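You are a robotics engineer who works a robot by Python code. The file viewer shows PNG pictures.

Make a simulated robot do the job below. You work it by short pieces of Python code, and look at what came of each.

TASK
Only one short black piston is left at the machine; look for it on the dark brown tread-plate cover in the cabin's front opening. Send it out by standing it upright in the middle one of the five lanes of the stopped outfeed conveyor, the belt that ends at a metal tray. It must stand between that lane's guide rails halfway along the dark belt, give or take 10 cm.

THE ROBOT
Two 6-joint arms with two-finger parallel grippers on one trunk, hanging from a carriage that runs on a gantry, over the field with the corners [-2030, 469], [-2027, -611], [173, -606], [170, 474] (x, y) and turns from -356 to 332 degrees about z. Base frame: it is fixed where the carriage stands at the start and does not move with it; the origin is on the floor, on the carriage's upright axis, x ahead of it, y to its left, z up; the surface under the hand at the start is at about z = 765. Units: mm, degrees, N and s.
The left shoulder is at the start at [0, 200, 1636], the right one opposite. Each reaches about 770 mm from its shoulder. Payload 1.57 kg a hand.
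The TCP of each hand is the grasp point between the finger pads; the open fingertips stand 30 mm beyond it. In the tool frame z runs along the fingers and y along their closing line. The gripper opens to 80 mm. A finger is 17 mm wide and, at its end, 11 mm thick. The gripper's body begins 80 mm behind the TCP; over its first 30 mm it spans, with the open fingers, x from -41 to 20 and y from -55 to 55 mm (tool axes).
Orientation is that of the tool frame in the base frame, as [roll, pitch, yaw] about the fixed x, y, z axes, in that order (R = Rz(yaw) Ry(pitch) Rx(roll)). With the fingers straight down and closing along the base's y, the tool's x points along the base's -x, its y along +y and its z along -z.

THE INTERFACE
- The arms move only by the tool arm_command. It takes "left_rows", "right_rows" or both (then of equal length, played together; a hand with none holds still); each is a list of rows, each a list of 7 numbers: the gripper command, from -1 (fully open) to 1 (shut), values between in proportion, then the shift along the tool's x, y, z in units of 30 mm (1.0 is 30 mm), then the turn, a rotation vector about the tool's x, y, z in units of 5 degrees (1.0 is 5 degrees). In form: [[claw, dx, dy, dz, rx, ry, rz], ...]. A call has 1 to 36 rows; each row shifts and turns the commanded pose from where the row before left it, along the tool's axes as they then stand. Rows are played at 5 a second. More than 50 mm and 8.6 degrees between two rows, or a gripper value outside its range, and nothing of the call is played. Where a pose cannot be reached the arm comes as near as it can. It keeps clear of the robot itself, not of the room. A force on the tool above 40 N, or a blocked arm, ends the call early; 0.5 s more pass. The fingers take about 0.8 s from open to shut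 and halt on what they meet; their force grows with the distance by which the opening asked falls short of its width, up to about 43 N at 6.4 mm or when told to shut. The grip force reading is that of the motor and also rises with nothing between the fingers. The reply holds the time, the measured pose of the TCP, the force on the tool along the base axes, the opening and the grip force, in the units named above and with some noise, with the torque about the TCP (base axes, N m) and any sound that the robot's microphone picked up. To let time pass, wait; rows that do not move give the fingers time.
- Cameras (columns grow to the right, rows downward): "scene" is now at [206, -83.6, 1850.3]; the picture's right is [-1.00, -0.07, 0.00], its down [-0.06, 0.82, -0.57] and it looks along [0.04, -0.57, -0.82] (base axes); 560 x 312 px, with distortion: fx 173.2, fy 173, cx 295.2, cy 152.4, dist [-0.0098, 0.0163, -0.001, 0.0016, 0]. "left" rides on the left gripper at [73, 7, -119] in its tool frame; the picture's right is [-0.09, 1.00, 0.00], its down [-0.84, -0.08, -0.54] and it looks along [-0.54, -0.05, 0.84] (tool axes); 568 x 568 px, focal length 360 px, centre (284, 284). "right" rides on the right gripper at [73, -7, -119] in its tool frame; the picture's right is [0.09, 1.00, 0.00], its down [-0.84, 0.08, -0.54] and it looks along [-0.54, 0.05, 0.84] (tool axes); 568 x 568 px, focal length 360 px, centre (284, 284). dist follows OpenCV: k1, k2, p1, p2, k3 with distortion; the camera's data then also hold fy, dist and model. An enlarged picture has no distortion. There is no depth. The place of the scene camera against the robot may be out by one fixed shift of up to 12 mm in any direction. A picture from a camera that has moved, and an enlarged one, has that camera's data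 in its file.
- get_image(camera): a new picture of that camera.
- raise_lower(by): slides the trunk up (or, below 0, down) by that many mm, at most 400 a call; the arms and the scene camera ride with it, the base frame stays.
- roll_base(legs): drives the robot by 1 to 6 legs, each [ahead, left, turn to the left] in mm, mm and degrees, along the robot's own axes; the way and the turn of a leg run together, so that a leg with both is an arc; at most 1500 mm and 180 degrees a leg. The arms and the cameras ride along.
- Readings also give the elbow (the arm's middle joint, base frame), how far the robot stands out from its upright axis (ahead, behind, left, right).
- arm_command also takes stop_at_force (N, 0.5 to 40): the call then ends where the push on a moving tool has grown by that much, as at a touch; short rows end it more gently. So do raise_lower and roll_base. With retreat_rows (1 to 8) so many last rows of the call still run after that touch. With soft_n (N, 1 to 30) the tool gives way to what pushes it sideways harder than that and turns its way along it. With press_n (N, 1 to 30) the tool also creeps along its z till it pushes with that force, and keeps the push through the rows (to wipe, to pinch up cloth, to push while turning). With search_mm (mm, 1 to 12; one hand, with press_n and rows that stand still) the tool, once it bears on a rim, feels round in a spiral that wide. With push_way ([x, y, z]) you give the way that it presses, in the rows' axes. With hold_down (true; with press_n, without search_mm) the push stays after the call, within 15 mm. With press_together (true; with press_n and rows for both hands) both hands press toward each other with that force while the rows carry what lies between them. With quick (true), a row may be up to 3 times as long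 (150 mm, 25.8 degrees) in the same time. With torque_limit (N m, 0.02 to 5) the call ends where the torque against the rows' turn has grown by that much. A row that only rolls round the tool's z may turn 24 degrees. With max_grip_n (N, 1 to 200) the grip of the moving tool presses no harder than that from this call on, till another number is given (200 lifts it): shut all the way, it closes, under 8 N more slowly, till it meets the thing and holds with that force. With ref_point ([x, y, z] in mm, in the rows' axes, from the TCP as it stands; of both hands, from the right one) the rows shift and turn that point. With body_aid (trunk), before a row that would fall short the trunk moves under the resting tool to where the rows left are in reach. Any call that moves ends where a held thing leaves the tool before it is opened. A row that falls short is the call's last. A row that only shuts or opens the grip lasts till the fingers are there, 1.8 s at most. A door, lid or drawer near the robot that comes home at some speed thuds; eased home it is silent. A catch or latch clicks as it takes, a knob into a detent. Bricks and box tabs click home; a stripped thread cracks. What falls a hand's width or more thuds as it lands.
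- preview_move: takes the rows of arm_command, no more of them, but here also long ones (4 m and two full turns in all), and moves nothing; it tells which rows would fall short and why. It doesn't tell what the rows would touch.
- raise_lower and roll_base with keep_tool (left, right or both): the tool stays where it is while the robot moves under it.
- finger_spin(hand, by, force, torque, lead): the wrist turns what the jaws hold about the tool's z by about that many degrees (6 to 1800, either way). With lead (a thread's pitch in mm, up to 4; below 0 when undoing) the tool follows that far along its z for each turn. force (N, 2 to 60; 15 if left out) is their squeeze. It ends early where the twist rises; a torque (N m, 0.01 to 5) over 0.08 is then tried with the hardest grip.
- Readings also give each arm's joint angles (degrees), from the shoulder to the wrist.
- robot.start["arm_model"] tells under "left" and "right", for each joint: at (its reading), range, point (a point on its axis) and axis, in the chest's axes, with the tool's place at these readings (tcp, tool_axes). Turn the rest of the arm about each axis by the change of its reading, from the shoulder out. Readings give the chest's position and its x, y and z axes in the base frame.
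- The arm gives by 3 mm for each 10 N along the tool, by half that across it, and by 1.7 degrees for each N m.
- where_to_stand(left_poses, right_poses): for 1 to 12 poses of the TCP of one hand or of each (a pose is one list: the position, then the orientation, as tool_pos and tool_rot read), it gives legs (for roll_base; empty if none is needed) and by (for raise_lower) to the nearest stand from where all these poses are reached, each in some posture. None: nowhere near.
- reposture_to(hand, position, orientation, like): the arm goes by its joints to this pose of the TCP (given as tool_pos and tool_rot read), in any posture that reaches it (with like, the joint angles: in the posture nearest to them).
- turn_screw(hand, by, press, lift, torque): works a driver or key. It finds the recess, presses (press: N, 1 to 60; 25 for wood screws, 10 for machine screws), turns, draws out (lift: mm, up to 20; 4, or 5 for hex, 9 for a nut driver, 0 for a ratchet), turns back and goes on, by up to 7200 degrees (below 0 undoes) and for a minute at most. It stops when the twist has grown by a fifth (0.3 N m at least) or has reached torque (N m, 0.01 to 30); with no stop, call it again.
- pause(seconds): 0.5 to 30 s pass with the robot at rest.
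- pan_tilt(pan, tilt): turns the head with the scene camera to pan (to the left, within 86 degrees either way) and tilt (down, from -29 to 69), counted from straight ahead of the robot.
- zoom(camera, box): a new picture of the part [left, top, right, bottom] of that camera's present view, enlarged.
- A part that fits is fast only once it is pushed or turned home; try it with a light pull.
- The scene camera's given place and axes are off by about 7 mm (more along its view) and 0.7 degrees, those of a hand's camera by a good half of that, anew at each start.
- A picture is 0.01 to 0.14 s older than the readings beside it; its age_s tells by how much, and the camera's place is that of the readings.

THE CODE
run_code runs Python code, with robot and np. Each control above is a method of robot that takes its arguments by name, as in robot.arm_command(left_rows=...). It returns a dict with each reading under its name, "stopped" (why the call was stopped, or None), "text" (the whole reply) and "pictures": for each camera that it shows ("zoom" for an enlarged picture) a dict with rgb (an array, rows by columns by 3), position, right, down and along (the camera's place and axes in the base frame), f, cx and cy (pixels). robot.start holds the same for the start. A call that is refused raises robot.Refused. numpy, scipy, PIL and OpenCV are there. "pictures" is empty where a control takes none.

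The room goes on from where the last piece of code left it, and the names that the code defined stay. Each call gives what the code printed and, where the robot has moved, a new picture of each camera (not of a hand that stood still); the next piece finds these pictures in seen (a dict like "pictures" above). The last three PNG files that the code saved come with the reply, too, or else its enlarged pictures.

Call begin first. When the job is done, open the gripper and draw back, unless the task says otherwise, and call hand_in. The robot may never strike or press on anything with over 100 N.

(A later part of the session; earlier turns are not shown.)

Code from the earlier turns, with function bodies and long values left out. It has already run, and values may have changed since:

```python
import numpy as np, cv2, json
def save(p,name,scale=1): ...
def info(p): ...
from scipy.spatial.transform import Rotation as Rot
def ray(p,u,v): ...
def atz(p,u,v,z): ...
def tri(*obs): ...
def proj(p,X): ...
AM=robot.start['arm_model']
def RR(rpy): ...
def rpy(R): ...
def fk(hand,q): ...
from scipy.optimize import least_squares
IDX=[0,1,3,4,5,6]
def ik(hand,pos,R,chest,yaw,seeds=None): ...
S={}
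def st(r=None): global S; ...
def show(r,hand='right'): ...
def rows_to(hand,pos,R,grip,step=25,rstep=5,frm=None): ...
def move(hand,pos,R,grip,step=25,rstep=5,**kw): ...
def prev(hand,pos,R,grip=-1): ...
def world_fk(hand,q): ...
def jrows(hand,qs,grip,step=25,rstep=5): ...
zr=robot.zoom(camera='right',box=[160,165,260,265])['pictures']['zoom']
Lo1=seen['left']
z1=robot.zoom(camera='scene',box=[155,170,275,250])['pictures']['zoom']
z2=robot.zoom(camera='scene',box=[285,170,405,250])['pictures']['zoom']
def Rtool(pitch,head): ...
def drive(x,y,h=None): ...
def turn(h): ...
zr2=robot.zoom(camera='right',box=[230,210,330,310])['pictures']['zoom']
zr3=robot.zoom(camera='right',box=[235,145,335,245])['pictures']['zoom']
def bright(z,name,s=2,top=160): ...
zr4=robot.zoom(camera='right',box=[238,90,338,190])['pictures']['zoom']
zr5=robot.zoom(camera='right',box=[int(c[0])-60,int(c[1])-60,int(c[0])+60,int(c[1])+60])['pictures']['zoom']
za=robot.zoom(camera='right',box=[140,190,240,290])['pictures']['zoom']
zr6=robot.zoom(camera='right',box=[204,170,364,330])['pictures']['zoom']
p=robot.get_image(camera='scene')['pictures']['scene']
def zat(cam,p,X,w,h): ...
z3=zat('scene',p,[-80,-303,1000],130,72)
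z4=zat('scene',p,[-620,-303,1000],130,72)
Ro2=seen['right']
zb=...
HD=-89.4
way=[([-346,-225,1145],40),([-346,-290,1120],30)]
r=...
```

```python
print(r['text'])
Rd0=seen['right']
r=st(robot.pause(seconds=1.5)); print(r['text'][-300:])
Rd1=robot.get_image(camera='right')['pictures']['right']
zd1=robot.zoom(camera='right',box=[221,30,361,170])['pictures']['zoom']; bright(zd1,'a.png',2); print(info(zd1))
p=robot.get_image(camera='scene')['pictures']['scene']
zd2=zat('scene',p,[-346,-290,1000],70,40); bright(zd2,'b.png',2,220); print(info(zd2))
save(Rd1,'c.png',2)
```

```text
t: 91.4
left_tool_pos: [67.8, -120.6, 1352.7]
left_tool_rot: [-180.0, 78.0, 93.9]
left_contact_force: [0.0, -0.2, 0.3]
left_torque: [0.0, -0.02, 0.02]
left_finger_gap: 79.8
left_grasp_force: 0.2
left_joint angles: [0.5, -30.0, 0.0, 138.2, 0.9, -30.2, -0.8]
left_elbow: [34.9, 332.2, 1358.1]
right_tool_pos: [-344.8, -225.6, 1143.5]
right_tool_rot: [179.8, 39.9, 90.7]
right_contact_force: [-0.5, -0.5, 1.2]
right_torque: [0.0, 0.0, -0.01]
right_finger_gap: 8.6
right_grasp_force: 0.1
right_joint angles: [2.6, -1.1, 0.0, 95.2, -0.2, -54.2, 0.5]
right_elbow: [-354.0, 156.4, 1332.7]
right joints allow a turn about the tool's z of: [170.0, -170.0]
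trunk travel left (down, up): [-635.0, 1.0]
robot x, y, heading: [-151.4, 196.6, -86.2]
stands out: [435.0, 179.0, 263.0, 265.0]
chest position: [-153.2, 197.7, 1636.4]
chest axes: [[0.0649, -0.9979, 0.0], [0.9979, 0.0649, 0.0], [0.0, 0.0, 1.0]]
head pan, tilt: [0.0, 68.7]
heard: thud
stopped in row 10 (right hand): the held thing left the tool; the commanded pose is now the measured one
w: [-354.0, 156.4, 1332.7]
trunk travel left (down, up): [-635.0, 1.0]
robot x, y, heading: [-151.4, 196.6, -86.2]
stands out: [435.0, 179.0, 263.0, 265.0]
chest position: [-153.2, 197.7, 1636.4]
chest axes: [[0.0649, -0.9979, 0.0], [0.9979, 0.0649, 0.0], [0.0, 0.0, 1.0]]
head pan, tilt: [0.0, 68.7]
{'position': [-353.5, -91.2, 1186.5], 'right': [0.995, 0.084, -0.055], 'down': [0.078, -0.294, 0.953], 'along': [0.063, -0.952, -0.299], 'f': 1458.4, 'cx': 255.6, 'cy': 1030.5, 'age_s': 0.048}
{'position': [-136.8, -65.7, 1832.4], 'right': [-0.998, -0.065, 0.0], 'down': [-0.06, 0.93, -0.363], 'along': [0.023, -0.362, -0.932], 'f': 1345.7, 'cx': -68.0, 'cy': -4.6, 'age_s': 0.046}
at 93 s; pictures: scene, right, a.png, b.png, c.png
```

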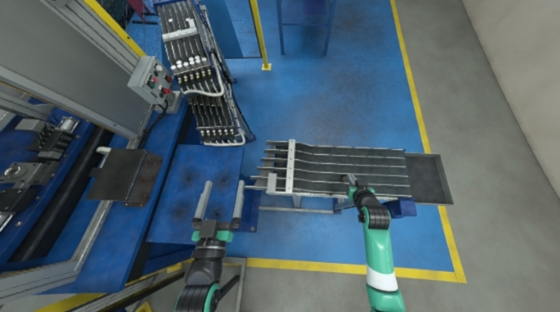

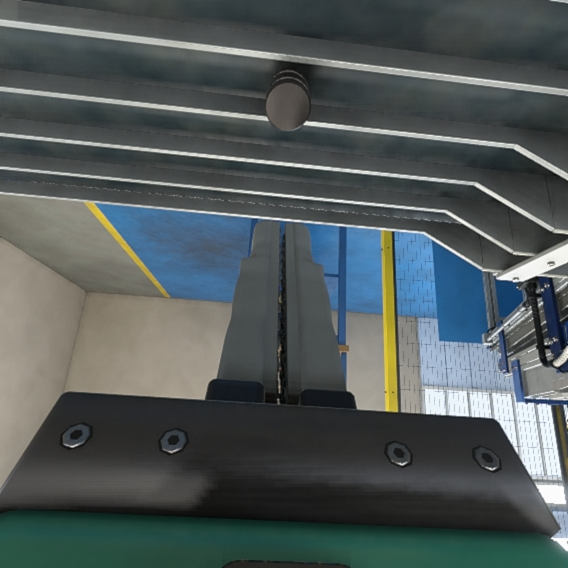

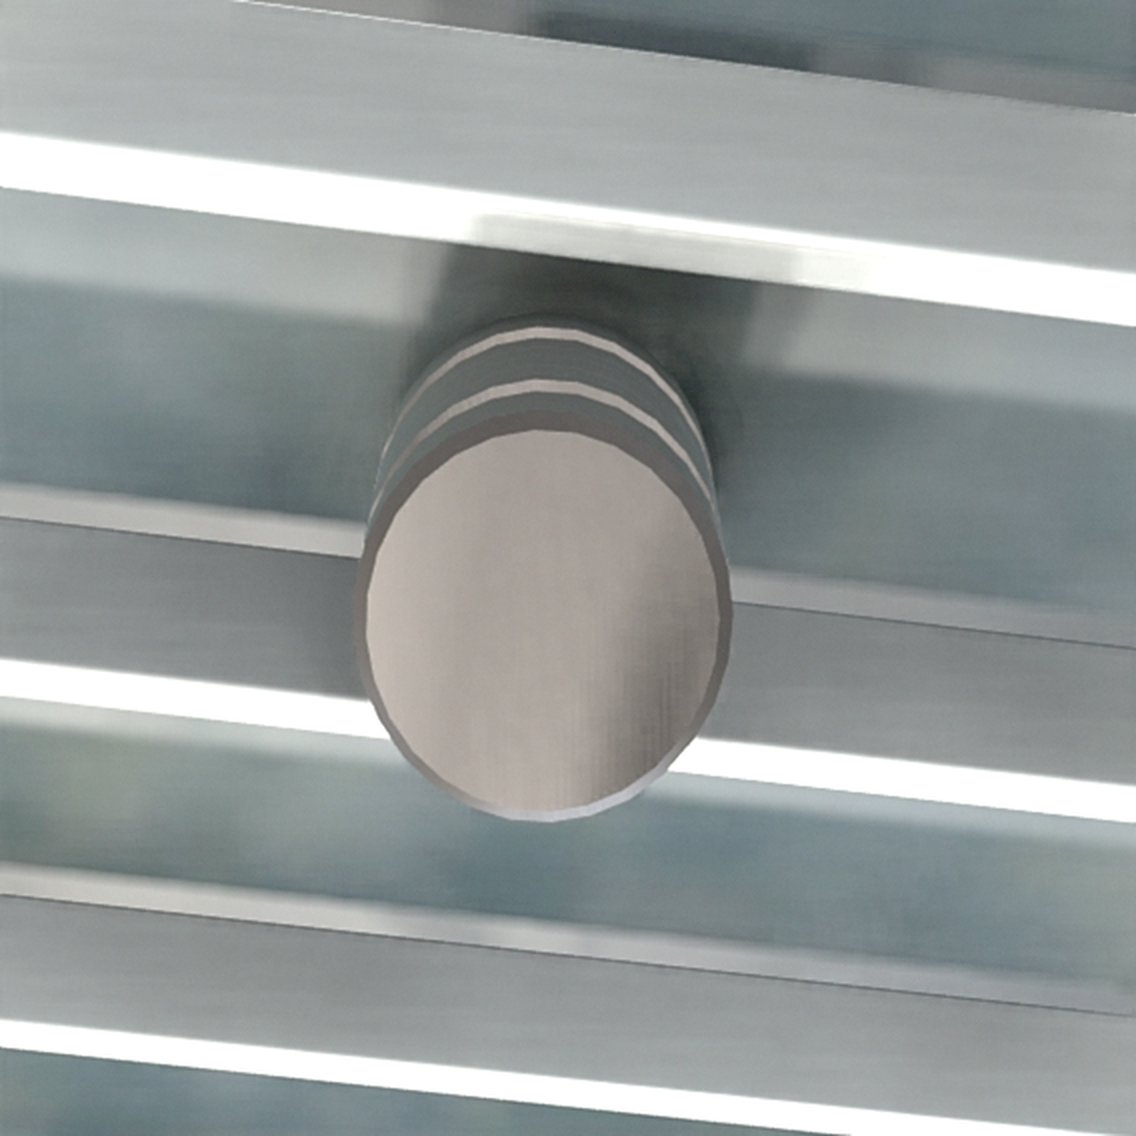

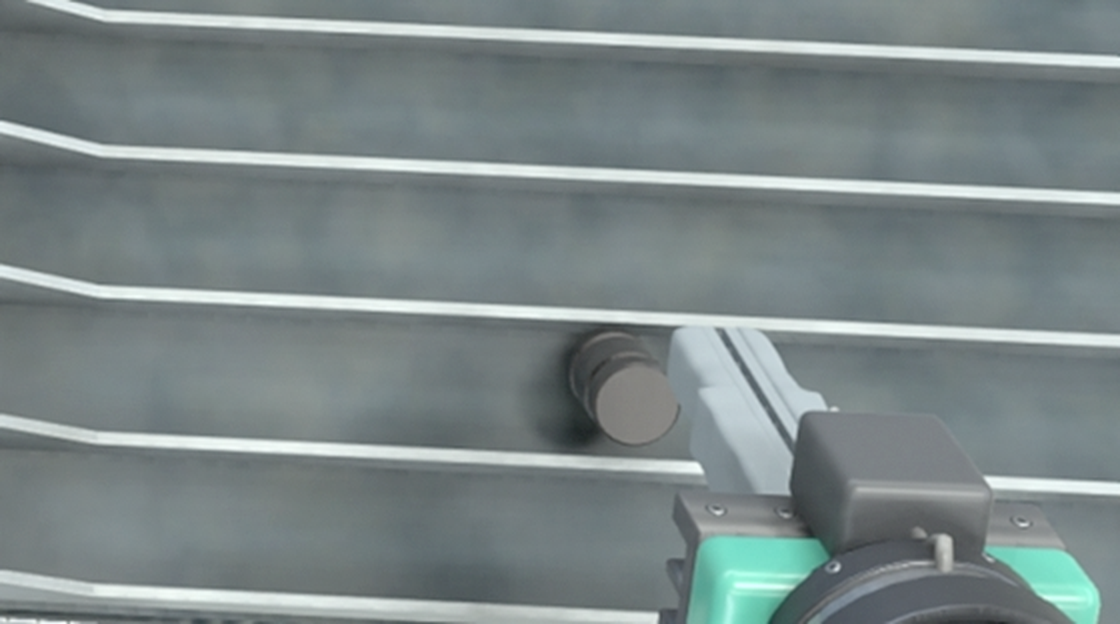

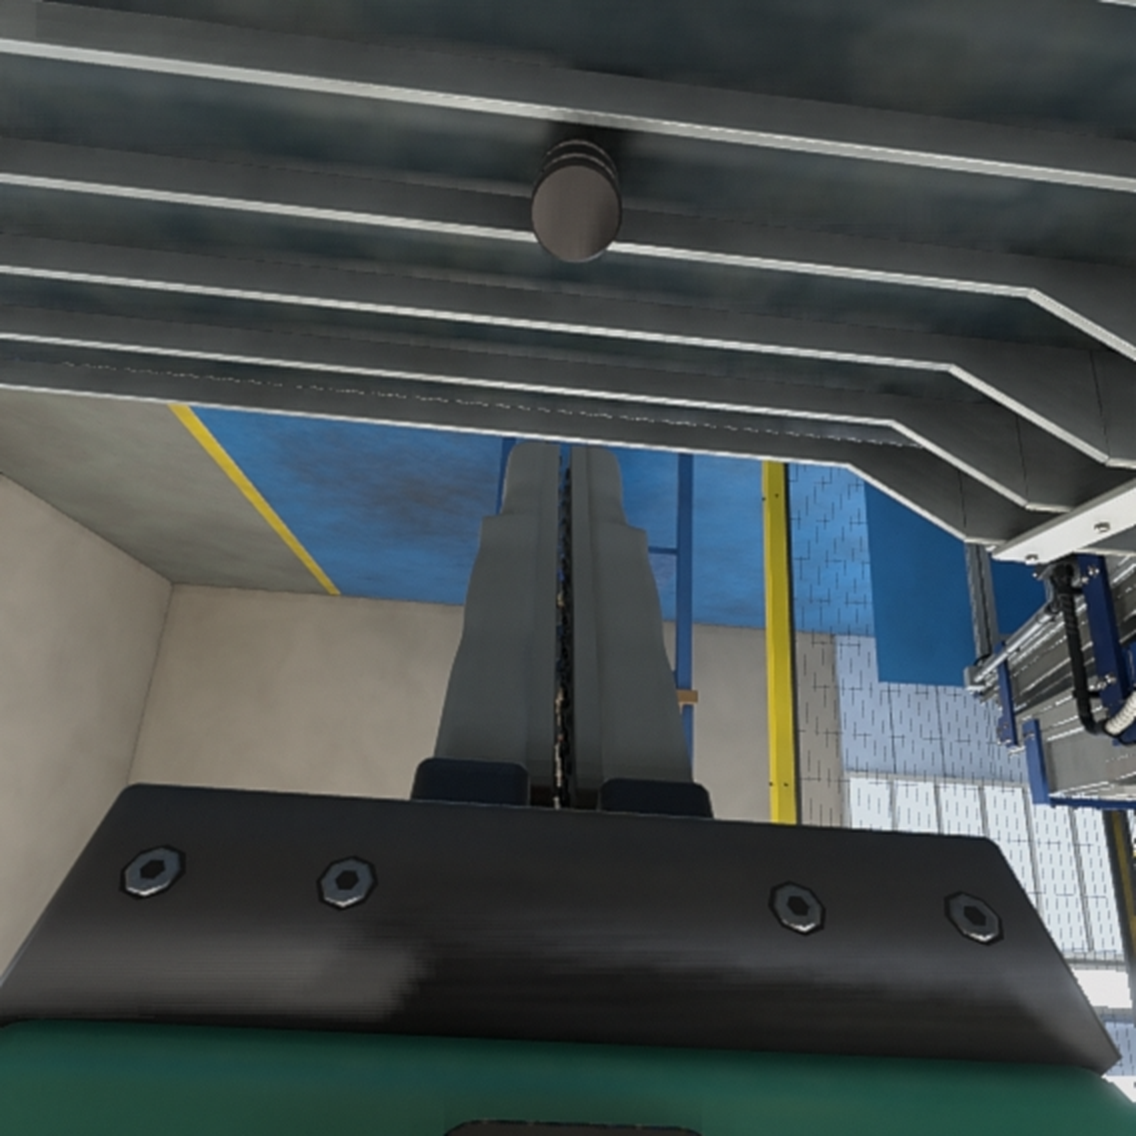

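```python
print('top face',tri((zd1,543/2,620/2),(zd2,637/2,402/2)))
print('bottom face',tri((zd1,548/2,510/2),(zd2,612/2,372/2)))
o,d=ray(zd1,543/2,620/2); print('dir hand',d, 'range by dia', )
dz=25.6*zd1['f']/(378/2); print(o+d*dz/(d@np.array(zd1['along'])))
o,d=ray(zd2,637/2,402/2); print('dir head',d)
for v in ((568,225),(568,745),(568,1100)): print('rail',atz(zd1,v[0]/2,v[1]/2,1013))
st(robot.pause(seconds=3))
zd3=robot.zoom(camera='right',box=[221,30,361,170])['pictures']['zoom']; bright(zd3,'a.png',1)
bright(Rd0,'b.png',1)
p=robot.get_image(camera='scene')['pictures']['scene']
zd4=zat('scene',p,[-340,-265,1000],40,22); bright(zd4,'c.png',2,220)
```

```text
top face (array([-351.6, -256.6, 1032.5]), [6.1, 6.1])
bottom face (array([-351.1, -271.4, 1007.9]), [6.1, 6.1])
dir hand [ 0.03196967 -0.7224894  -0.69064246] range by dia
[-346.45541571 -250.40206433 1034.31547643]
dir head [-0.2590334  -0.227074   -0.93879662]
rail [-347.0090907  -238.76515695 1013.        ]
rail [-342.20673999 -285.55864705 1013.        ]
rail [-337.40232733 -332.37222854 1013.        ]
at 96 s; pictures: scene, a.png, b.png, c.png
```

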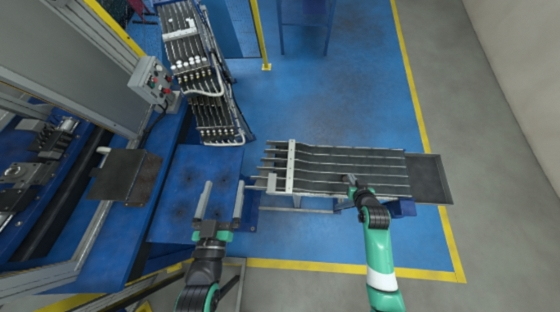

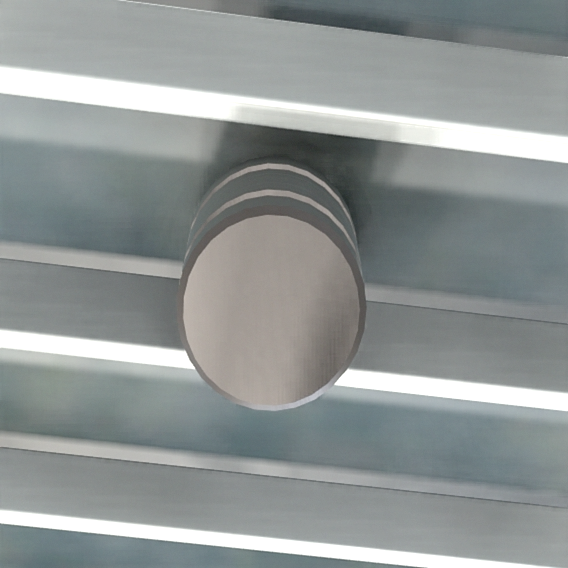

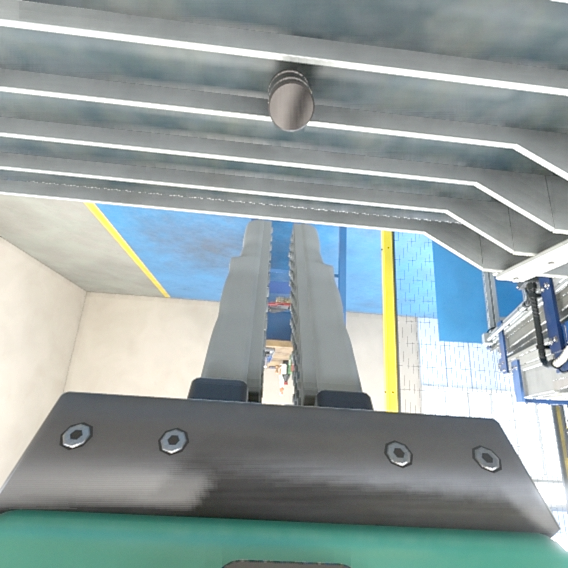

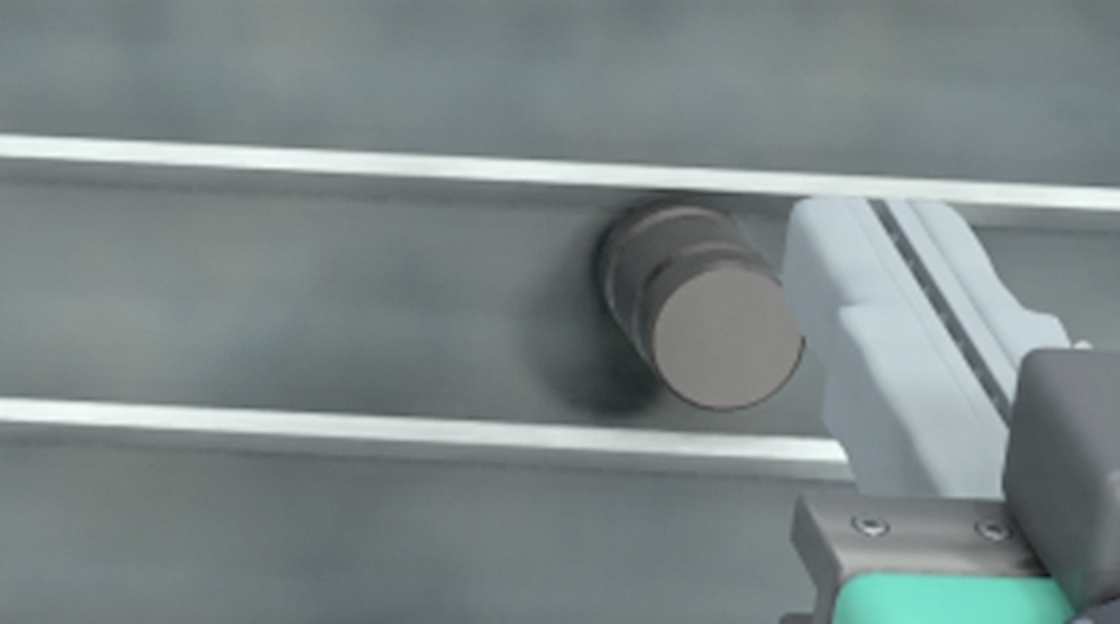

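```python
show(st(robot.arm_command(right_rows=[[-1,0,0,0,0,0,0]]*2,max_grip_n=200)))
rows=jrows('right',[[0,-30,0,120,0,-44,0]],-1)
t=robot.preview_move(right_rows=rows)['text']; print(t)
show(st(robot.arm_command(right_rows=rows)))
r=drive(-830,-55)
if not r['stopped']: r=turn(0)
Re1=robot.get_image(camera='right')['pictures']['right']
ze1=zat('right',Re1,[-347,-275,1015],110,110); bright(ze1,'a.png',2,200); print(info(ze1))
```

```text
stopped: None | t 97.3 | pos [-344.8, -225.8, 1143.3] rot [179.8, 39.9, 90.7] F [-0.6, 0.5, 1.0] gap 79.6 grip 0.0 q [2.6, -1.0, 0.0, 95.1, -0.2, -54.2, 0.5] | base [-151.4, 196.6, -86.2] chest [-153.2, 197.7, 1636.4]
every row is in reach
stopped: None | t 99.2 | pos [-334.9, -91.4, 1168.0] rot [179.8, 45.9, 93.5] F [-0.5, -0.1, 0.5] gap 79.6 grip 0.1 q [-0.3, -29.7, 0.0, 120.1, -0.3, -44.5, 0.5] | base [-151.4, 196.6, -86.2] chest [-153.2, 197.7, 1636.4]
stopped: None | t 103.2 | pos [-1018.4, -342.1, 1167.5] rot [179.8, 45.9, 93.5] F [-0.3, 0.3, 0.4] gap 79.6 grip 0.1 q [-0.1, -29.8, 0.0, 120.1, -0.1, -44.4, 0.3] | base [-838.0, -58.3, -86.5] chest [-837.8, -54.9, 1635.0]
stopped: None | t 107.2 | pos [-560.5, -250.6, 1167.2] rot [179.9, 45.9, -179.5] F [0.3, -0.2, 0.2] gap 79.6 grip 0.1 q [-0.2, -29.8, 0.0, 120.1, -0.2, -44.4, 0.4] | base [-840.7, -58.8, 0.7] chest [-837.7, -54.9, 1635.0]
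{'position': [-696.4, -257.2, 1197.3], 'right': [-0.075, 0.995, -0.064], 'down': [0.192, 0.078, 0.978], 'along': [0.978, 0.061, -0.197], 'f': 1856.1, 'cx': 444.1, 'cy': 841.7, 'age_s': 0.025}
at 107 s; pictures: scene, right, left, a.png
```

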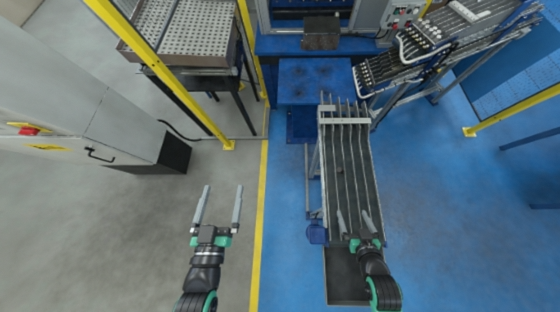

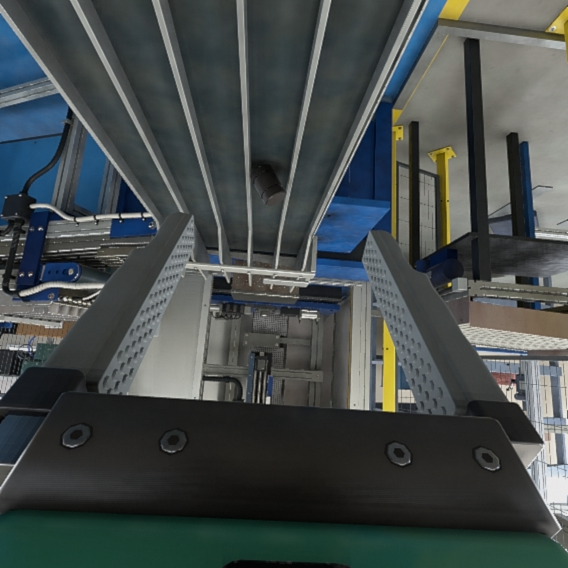

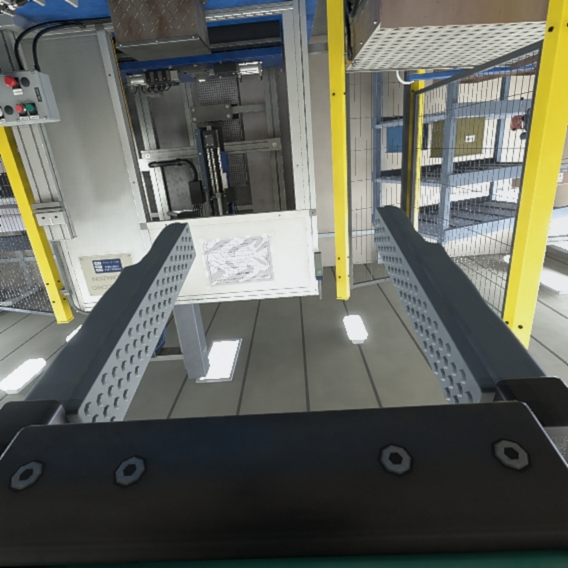

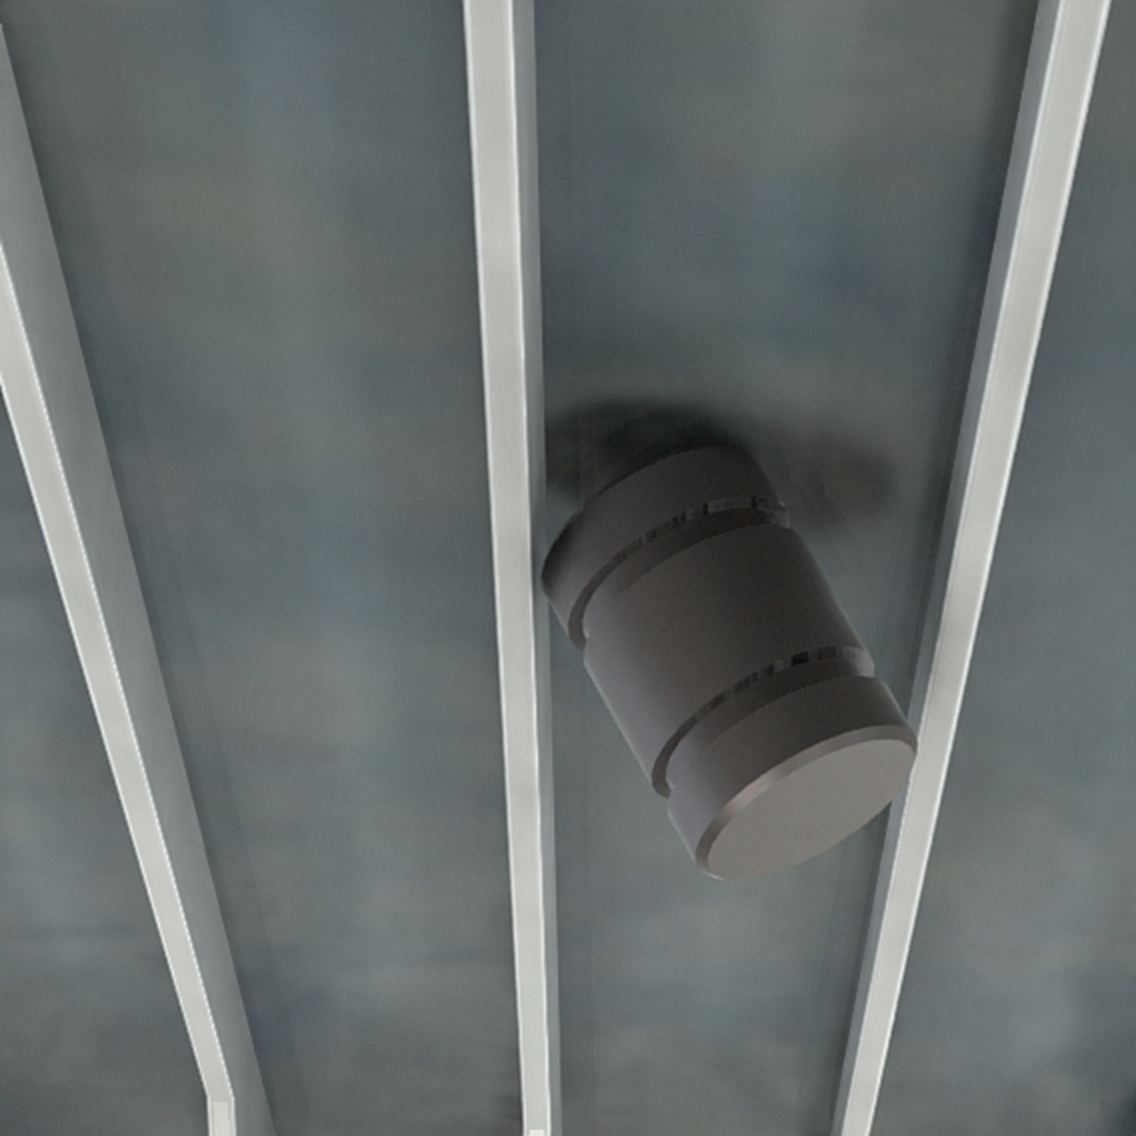

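```python
r=drive(-700,-55)
Re2=robot.get_image(camera='right')['pictures']['right']
ze2=zat('right',Re2,[-347,-268,1015],120,120); bright(ze2,'a.png',2,200); print(info(ze2))
ze3=zat('right',Re2,[-150,-308,1030],200,200); bright(ze3,'b.png',2,255); print(info(ze3))
```

```text
stopped: None | t 108.7 | pos [-418.7, -247.6, 1167.4] rot [179.8, 45.9, -179.5] F [-0.1, 0.1, 0.1] gap 79.6 grip 0.0 q [-0.2, -29.8, 0.0, 120.1, -0.2, -44.4, 0.4] | base [-697.5, -48.6, 0.4] chest [-696.0, -50.3, 1635.3]
{'position': [-554.5, -254.2, 1198.1], 'right': [-0.074, 0.995, -0.063], 'down': [0.192, 0.076, 0.978], 'along': [0.979, 0.06, -0.197], 'f': 1701.5, 'cx': 411.8, 'cy': 1287.5, 'age_s': 0.032}
{'position': [-554.5, -254.2, 1198.1], 'right': [-0.074, 0.995, -0.063], 'down': [0.192, 0.076, 0.978], 'along': [0.979, 0.06, -0.197], 'f': 1020.9, 'cx': 460.1, 'cy': 502.7, 'age_s': 0.032}
at 109 s; pictures: scene, right, left, a.png, b.png
```

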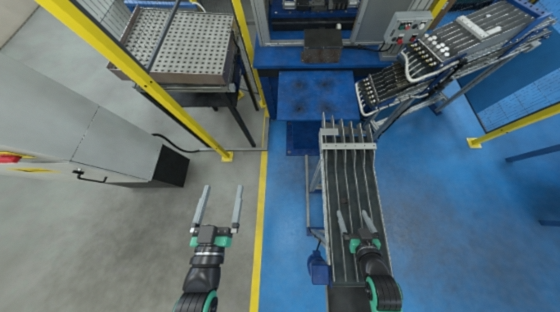

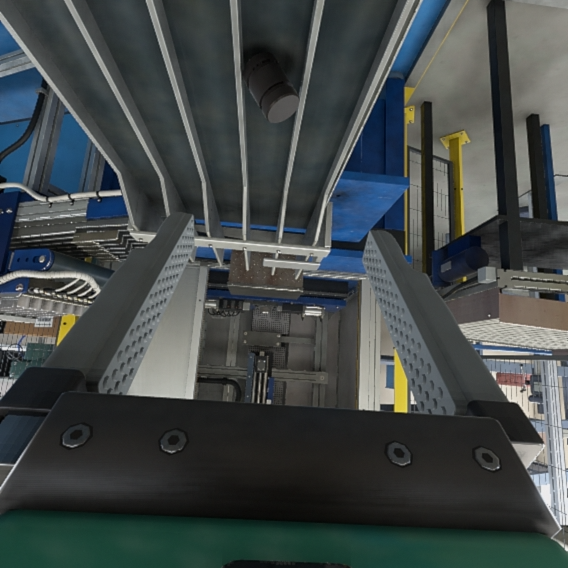

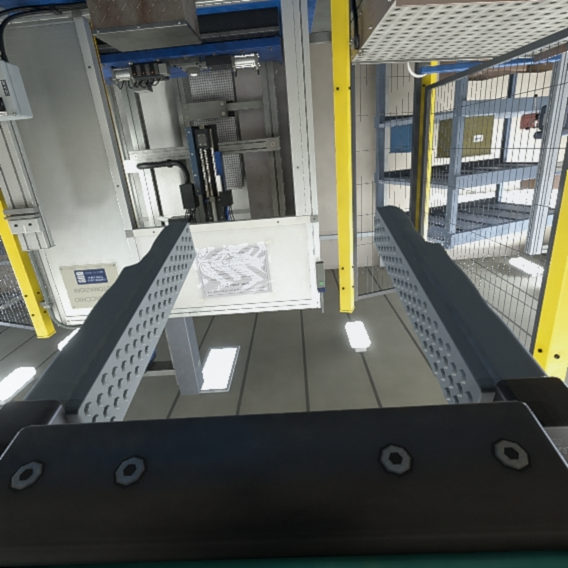

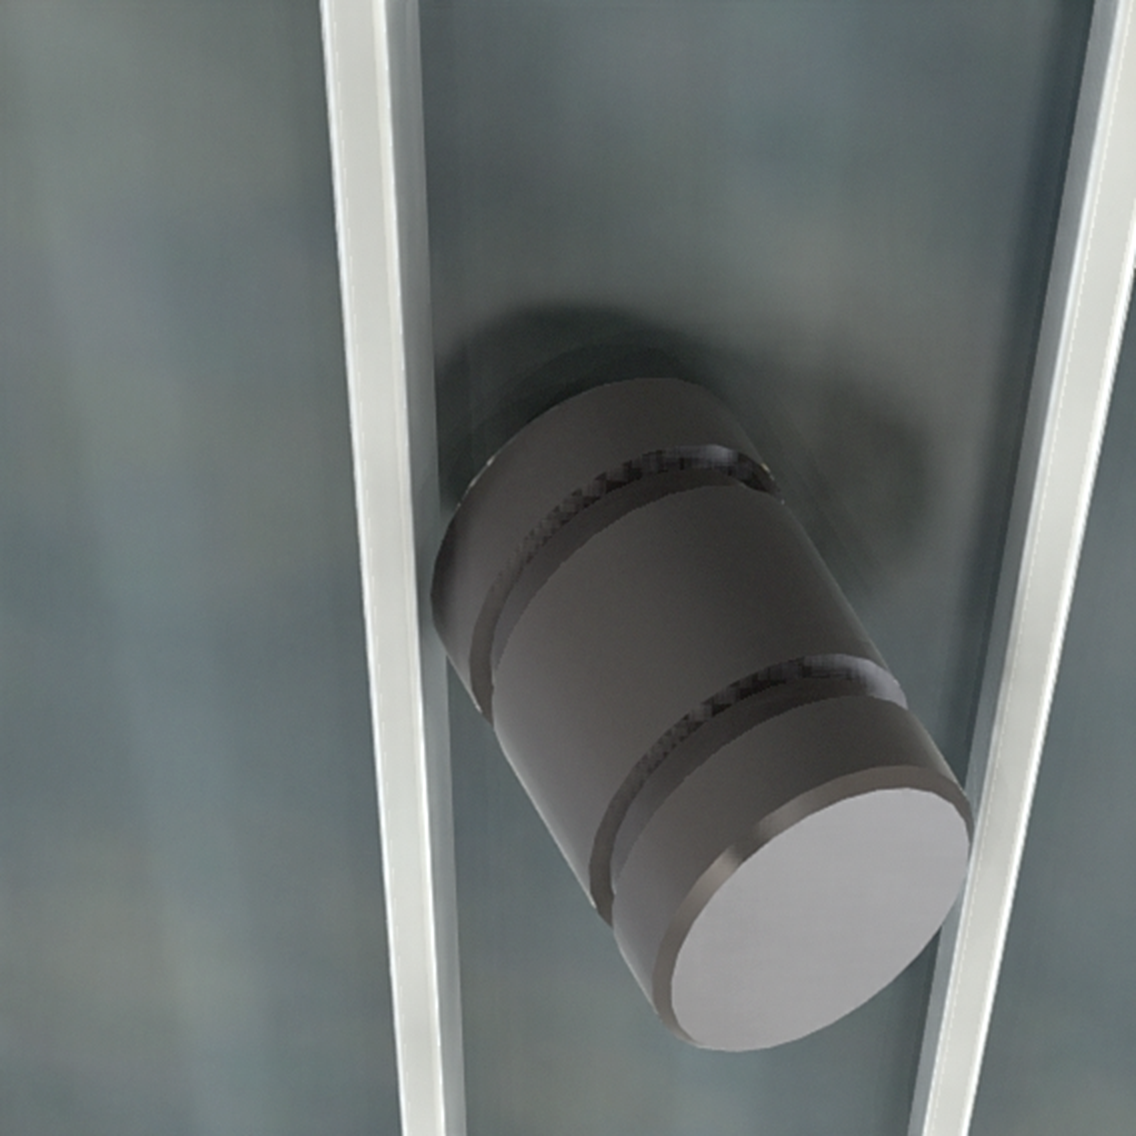

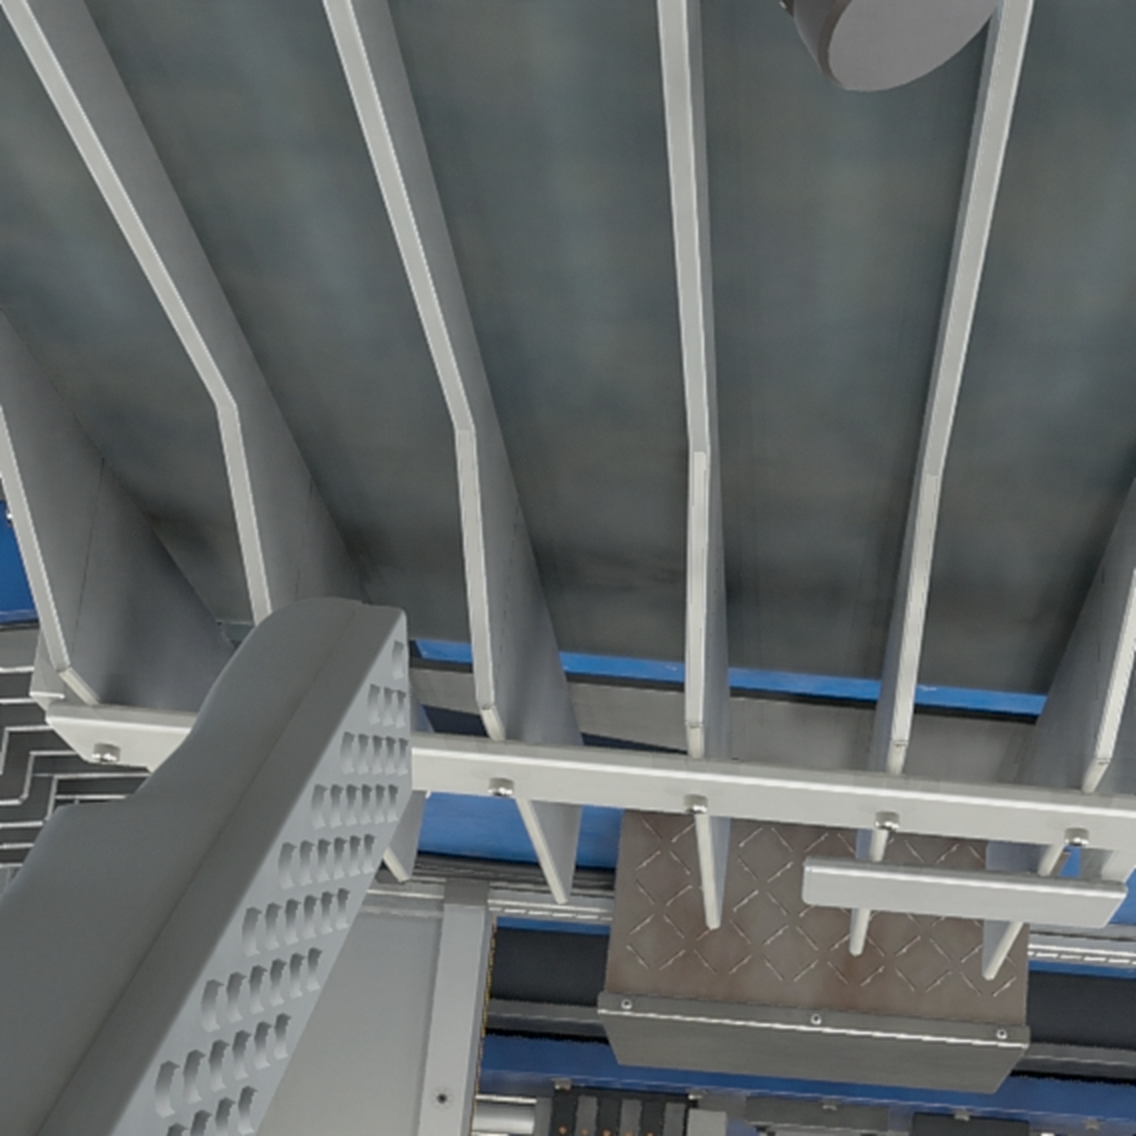

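```python
# camera frame in tool axes (nominal), from a picture + reading
Rtool_now=RR(S['right_tool_rot']); pt=np.array(S['right_tool_pos'])
Cn=np.array([Re2['right'],Re2['down'],Re2['along']]).T
CT=Rtool_now.T@Cn; cT=Rtool_now.T@(np.array(Re2['position'])-pt); print(np.round(CT,3),cT)
def corr(p,e):
    C=np.array([p['right'],p['down'],p['along']]).T
    q=dict(p); q['position']=np.array(p['position'])+C@e[:3]
    C2=C@Rot.from_rotvec(np.radians(e[3:6])).as_matrix()
    q['right'],q['down'],q['along']=C2.T; return q
def toolcam(z):
    q=dict(z); q['position']=cT; q['right'],q['down'],q['along']=CT.T; return q
h=lambda u,v:(u/2,v/2)
PT={'dimple':[(zr,(254,329)),(zr2,h(605,756)),(zr3,h(554,782)),(zr4,(279,384)),(zr5,(282,371)),(zr6,h(558,720))],
 'flat':[(zd1,h(543,622)),(ze1,h(808,812)),(ze2,h(820,918))],
 'r2':[(ze3,h(933,476)),(Ro2,h(964,333))],
 'r3':[(ze3,h(699,452)),(Ro2,h(905,377)),(Rd1,h(1033,291)),(ze1,h(537,1131))],
 'r4':[(ze3,h(464,430)),(Ro2,h(860,413)),(Rd1,h(951,367)),(ze1,h(220,1100))],
 'r5':[(ze3,h(228,404)),(Ro2,h(823,443)),(Rd1,h(892,422))]}
FT=[(toolcam(za),[8.5,-40,30],(300,139)),(toolcam(za),[-8.5,-40,30],(307,322)),(toolcam(zb),[8.5,40,30],(229,175)),(toolcam(zb),[-8.5,40,30],(185,345))]
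def rdist(p,uv,X):
    o,d=ray(p,*uv); v=np.array(X)-o; return v-d*(v@d), v@d
def fit():
    keys=list(PT); X0=np.concatenate([tri(*[(p,*uv) for p,uv in PT[k]])[0] for k in keys])
    def f(x):
        e=x[:6]; out=[e[:3]/2.5,e[3:]/0.3]
        for i,k in enumerate(keys):
            for p,uv in PT[k]:
                r,L=rdist(corr(p,e),uv,x[6+3*i:9+3*i]); out.append(r/(0.6+L*0.002))
        for p,X,uv in FT: out.append(rdist(corr(p,e),uv,X)[0]/0.6)
        return np.concatenate(out)
    s=least_squares(f,np.r_[np.zeros(6),X0]); print('cam err',np.round(s.x[:6],2),'rms',np.sqrt(np.mean(s.fun**2)))
    W={k:s.x[6+3*i:9+3*i] for i,k in enumerate(keys)}
    for k in keys: print(k,np.round(W[k],1),[round(float(np.linalg.norm(rdist(corr(p,s.x[:6]),uv,W[k])[0])),1) for p,uv in PT[k]])
    return s.x[:6],W
E,W=fit()
def atx(p,u,v,x):
    o,d=ray(p,u,v); return o+d*(x-o[0])/d[0]
c2=corr(ze2,E); c1=corr(ze1,E); x0=W['flat'][0]
for nm,uv in [('low end far edge',(433,620)),('low end near edge',(722,400)),('flat far',(668,1018)),('flat near',(968,810))]:
    print(nm,np.round(atx(c2,*h(*uv),x0),1))
for nm,uv in [('low end far edge',(543,585)),('low end near edge',(752,460)),('flat far',(700,866)),('flat near',(916,745))]:
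    print(nm,np.round(atx(c1,*h(*uv),x0),1))
zt=np.mean([W[k][2] for k in ('r2','r3','r4','r5')])
for nm,uv in [('r3 -y',(320,0)),('r3 +y',(388,0)),('r3 -y',(400,1130)),('r3 +y',(445,1130)),('r2 -y',(1035,500)),('r2 +y',(1094,500)),('r2 -y',(925,1130)),('r2 +y',(969,1130))]:
    print(nm,np.round(atz(c2,*h(*uv),zt),1))
```

```text
[[ 0.091 -0.837 -0.54 ]
 [ 0.996  0.077  0.048]
 [ 0.001 -0.542  0.84 ]] [  72.49496317   -4.99953093 -118.9418976 ]
Traceback (most recent call last):
  File "code37", line 20, in <module>
    FT=[(toolcam(za),[8.5,-40,30],(300,139)),(toolcam(za),[-8.5,-40,30],(307,322)),(toolcam(zb),[8.5,40,30],(229,175)),(toolcam(zb),[-8.5,40,30],(185,345))]
                                                                                    ~~~~~~~^^^^
  File "code37", line 12, in toolcam
    q=dict(z); q['position']=cT; q['right'],q['down'],q['along']=CT.T; return q
TypeError: 'int' object is not iterable
at 109 s; pictures: none, as the robot has not moved
```

```python
cs=[];Cs=[]
for i in range(4):
    g=robot.get_image(camera='right'); p=g['pictures']['right']
    if 'right_tool_pos' not in g: g=st(robot.pause(seconds=0.5))
    R=RR(g['right_tool_rot']); cs.append(R.T@(np.array(p['position'])-np.array(g['right_tool_pos']))); print(np.round(cs[-1],1),p['position'],g['right_tool_pos'])
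cT=np.array([73,-7,-119.])
zfa=robot.zoom(camera='right',box=[140,190,240,290])['pictures']['zoom']; zfb=robot.zoom(camera='right',box=[330,200,430,300])['pictures']['zoom']
FT=[(toolcam(zfa),[8.5,-40,30],(300,139)),(toolcam(zfa),[-8.5,-40,30],(307,322)),(toolcam(zfb),[8.5,40,30],(229,175)),(toolcam(zfb),[-8.5,40,30],(185,345))]
def rdist(p,uv,X):
    o,d=ray(p,*uv); v=np.array(X)-o; return v-d*(v@d), v@d
def fit():
    keys=list(PT); X0=np.concatenate([tri(*[(p,*uv) for p,uv in PT[k]])[0] for k in keys])
    def f(x):
        e=x[:6]; out=[e[:3]/2.5,e[3:]/0.3]
        for i,k in enumerate(keys):
            for p,uv in PT[k]:
                r,L=rdist(corr(p,e),uv,x[6+3*i:9+3*i]); out.append(r/(0.6+L*0.002))
        for p,X,uv in FT: out.append(rdist(corr(p,e),uv,X)[0]/0.6)
        return np.concatenate(out)
    s=least_squares(f,np.r_[np.zeros(6),X0]); print('cam err',np.round(s.x[:6],2),'rms',np.sqrt(np.mean(s.fun**2)))
    W={k:s.x[6+3*i:9+3*i] for i,k in enumerate(keys)}
    for k in keys: print(k,np.round(W[k],1),[round(float(np.linalg.norm(rdist(corr(p,s.x[:6]),uv,W[k])[0])),1) for p,uv in PT[k]])
    return s.x[:6],W
E,W=fit()
def atx(p,u,v,x):
    o,d=ray(p,u,v); return o+d*(x-o[0])/d[0]
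c2=corr(ze2,E); c1=corr(ze1,E); x0=W['flat'][0]
for nm,uv in [('low end far edge',(433,620)),('low end near edge',(722,400)),('flat far',(668,1018)),('flat near',(968,810))]:
    print(nm,np.round(atx(c2,*h(*uv),x0),1))
for nm,uv in [('low end far edge',(543,585)),('low end near edge',(752,460)),('flat far',(700,866)),('flat near',(916,745))]:
    print(nm,np.round(atx(c1,*h(*uv),x0),1))
zt=np.mean([W[k][2] for k in ('r2','r3','r4','r5')])
for nm,uv in [('r3 -y',(320,0)),('r3 +y',(388,0)),('r3 -y',(400,1130)),('r3 +y',(445,1130)),('r2 -y',(1035,500)),('r2 +y',(1094,500)),('r2 -y',(925,1130)),('r2 +y',(969,1130))]:
    print(nm,np.round(atz(c2,*h(*uv),zt),1))
save(zfa,'a.png'); save(zfb,'b.png')
```

```text
[  72.8   -5.  -119.3] [-554.5 -254.2 1198.1] [-418.2, -247.6, 1167.4]
[  72.9   -6.2 -118.7] [-554.  -254.2 1198.1] [-418.1, -246.4, 1167.8]
[  74.6   -6.  -118.2] [-554.9 -254.  1196.5] [-418.2, -246.4, 1167.8]
[  74.6   -6.  -118.2] [-554.9 -254.  1196.5] [-418.2, -246.4, 1167.8]
cam err [ 1.57  1.96 -1.36  0.07  0.11  0.07] rms 0.36759317199202923
dimple [ 850.3 -335.7 1000.2] [1.0, 0.7, 0.9, 0.3, 0.6, 0.5]
flat [-344.4 -246.9 1038.7] [0.1, 0.6, 0.4]
r2 [-188.3 -233.2 1020.2] [0.9, 0.8]
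r3 [-188.4 -278.6 1019.7] [0.9, 0.7, 0.1, 0.4]
r4 [-188.6 -323.7 1019.8] [0.8, 0.7, 0.7, 0.9]
r5 [-189.1 -367.9 1020.4] [0.3, 1.3, 0.8]
low end far edge [-344.4 -275.7 1018.6]
low end near edge [-344.4 -256.6  997.7]
flat far [-344.4 -256.9 1048.2]
flat near [-344.4 -236.9 1029.2]
low end far edge [-344.4 -275.6 1015.9]
low end near edge [-344.4 -255.3  999.7]
flat far [-344.4 -257.4 1045. ]
flat near [-344.4 -236.3 1029.7]
r3 -y [-392.1 -280.2 1020. ]
r3 +y [-392.6 -276.3 1020. ]
r3 -y [-286.3 -280.6 1020. ]
r3 +y [-287.  -276.6 1020. ]
r2 -y [-362.5 -235.1 1020. ]
r2 +y [-363.1 -231.2 1020. ]
r2 -y [-293.9 -235.2 1020. ]
r2 +y [-294.5 -231.5 1020. ]
at 111 s; pictures: scene, a.png, b.png
```

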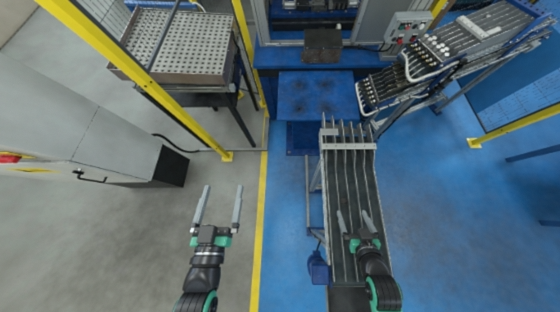

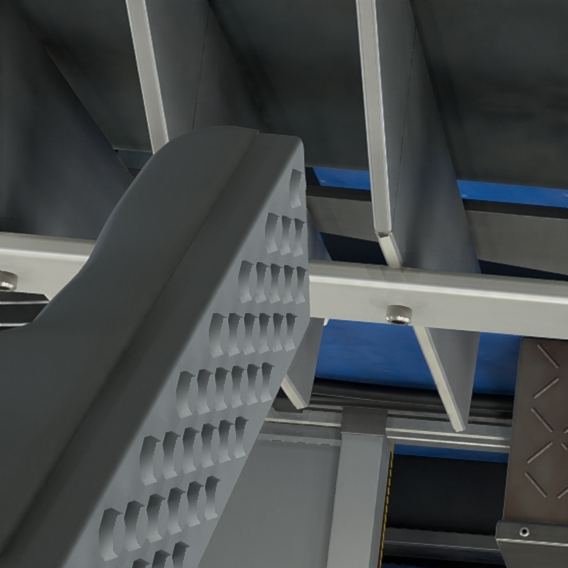

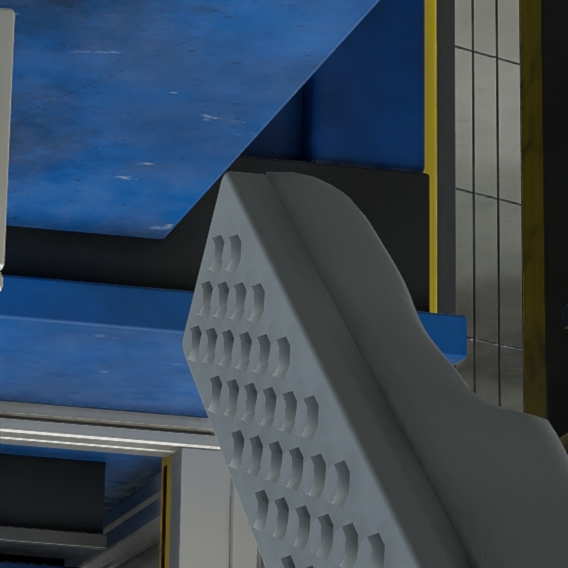

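```python
RZ180=RR([0,0,180])
def RZ(a): return RR([0,0,a])
PC=np.array([-344.4,-256.3,1023.3])
def tcp_for(C,R,depth=7): return np.array(C)+R[:,2]*(depth-30)
RA=Rtool(29.25,89.8)
def margin(q):
    rng=np.array(AM['right']['range']); q=np.array(q); return np.minimum(q-rng[:,0],rng[:,1]-q)[IDX].min()
def evalstand(poses,bx,by,dz,yaw):
    out=[]
    for p,R in poses:
        s=ik('right',p,R,[bx,by,1636+dz],yaw,seeds=[[0,0,0,80,0,-40,j] for j in (0,160,-160)])
        s=[q for q in s if abs(q[4])<90]
        out.append(s[0] if s else None)
    return out
posesA=[(tcp_for(PC,RA),RA),(tcp_for(PC+[0,0,35],RA),RA),(tcp_for([-344,-301,1058],RA),RA@RZ180),(tcp_for([-344,-301,1013],RA),RA@RZ180)]
for dx in (-120,-80,80,120):
    for by in (-600,):
        o=evalstand(posesA,-344-200+dx,by,0,90)
        print(dx,by); [print('    ',q) for q in o]
```

```text
-120 -600
     [28.3, 0.2, 0.0, 74.7, 17.5, -49.9, -36.4]
     None
     None
     [34.0, -6.3, 0.0, 79.0, 20.9, -49.7, 135.8]
-80 -600
     [19.7, -3.0, 0.0, 78.3, 12.7, -48.1, -25.7]
     None
     None
     [24.2, -9.9, 0.0, 82.4, 15.9, -46.6, 147.7]
80 -600
     [-19.9, -3.0, 0.0, 78.2, -13.0, -48.2, 26.4]
     None
     None
     [-24.2, -9.9, 0.0, 82.4, -16.1, -46.7, -147.2]
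120 -600
     [-28.4, 0.3, 0.0, 74.6, -17.8, -50.1, 37.1]
     None
     None
     [-34.0, -6.3, 0.0, 79.0, -21.1, -49.8, -135.4]
at 111 s; pictures: none, as the robot has not moved
```

```python
for yaw,bx,by in ((65,-615,-600),(55,-600,-600),(45,-585,-600)):
    o=evalstand(posesA+[(tcp_for([-344,-301,1058],RA),RA@RZ(90)),(tcp_for([-344,-301,1058],RA),RA@RZ(-90))],bx,by,0,yaw)
    print(yaw,bx,by); [print('    ',q) for q in o]
```

```text
65 -615 -600
     [-8.8, 14.9, 0.0, 54.9, 11.6, -42.2, -22.7]
     [-8.8, 11.5, 0.0, 69.2, 9.8, -52.8, -20.0]
     None
     [-6.1, 6.3, 0.0, 64.5, 13.1, -43.5, 154.0]
     None
     None
55 -600 -600
     [-19.8, 23.6, 0.0, 40.6, 12.3, -36.5, -23.1]
     [-19.8, 18.4, 0.0, 58.9, 9.6, -49.2, -19.5]
     [-17.5, 8.7, 0.0, 73.0, 10.3, -54.0, 158.7]
     [-17.5, 13.1, 0.0, 54.9, 12.9, -40.6, 154.9]
     [-17.5, 8.7, 0.0, 73.0, 10.3, -54.0, 68.7]
     [-17.5, 8.7, 0.0, 72.9, 10.4, -54.0, -111.3]
45 -585 -600
     None
     [-29.8, 26.2, 0.0, 45.9, 10.5, -44.1, -20.8]
     [-27.7, 14.8, 0.0, 64.3, 10.6, -51.4, 158.3]
     [-27.7, 20.9, 0.0, 42.4, 14.2, -36.0, 153.4]
     [-27.7, 14.8, 0.0, 64.3, 10.6, -51.4, 68.3]
     [-27.7, 14.8, 0.0, 64.3, 10.6, -51.4, -111.7]
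at 111 s; pictures: none, as the robot has not moved
```

```python
r=turn(55)
if not r['stopped']: r=drive(-600,-598)
def safe_move(pos,R,grip,step=15,rstep=3,**kw):
    rows=rows_to('right',pos,R,grip,step,rstep)
    t=robot.preview_move(right_rows=rows[:36])['text']
    if 'every row' not in t: print('NOT MOVED:',t); return None
    return move('right',pos,R,grip,step,rstep,**kw)
def gcmd(mm): return 1-mm/40
r=safe_move([-344.4,-300,1130],Rtool(46,89.8),gcmd(50))
if r and not r['stopped']: r=safe_move([-344.4,-275,1095],Rtool(35,89.8),gcmd(50))
print(S['stands out'])
```

```text
stopped: None | t 113.4 | pos [-375.3, 59.9, 1168.9] rot [179.9, 46.0, -125.3] F [0.2, -0.3, -0.1] gap 79.6 grip 0.1 q [-0.2, -29.8, 0.0, 120.1, -0.3, -44.4, 0.5] | base [-695.1, -53.1, 55.0] chest [-696.5, -51.8, 1636.6]
stopped: None | t 116.7 | pos [-277.5, -486.3, 1169.2] rot [179.8, 45.9, -125.4] F [0.1, -0.1, -0.3] gap 79.6 grip 0.0 q [-0.1, -29.8, 0.0, 120.1, -0.1, -44.4, 0.3] | base [-599.3, -591.1, 54.7] chest [-599.9, -595.5, 1635.8]
stopped: None | t 120.1 | pos [-343.0, -298.5, 1129.4] rot [-179.9, 46.1, -90.4] F [-0.4, 0.3, 0.4] gap 50.0 grip 0.1 q [-15.3, -0.2, 0.0, 86.7, 20.2, -43.9, -28.8] | base [-599.3, -591.4, 54.7] chest [-599.9, -595.8, 1635.8]
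stopped: None | t 121.6 | pos [-345.3, -275.3, 1095.0] rot [-180.0, 34.7, -90.0] F [0.4, 0.5, -0.3] gap 50.0 grip 0.0 q [-18.8, 11.0, 0.0, 70.9, 12.4, -48.9, -21.8] | base [-599.3, -591.4, 54.7] chest [-599.9, -595.8, 1635.8]
[447.0, 179.0, 263.0, 280.0]
at 122 s; pictures: scene, right, left
```

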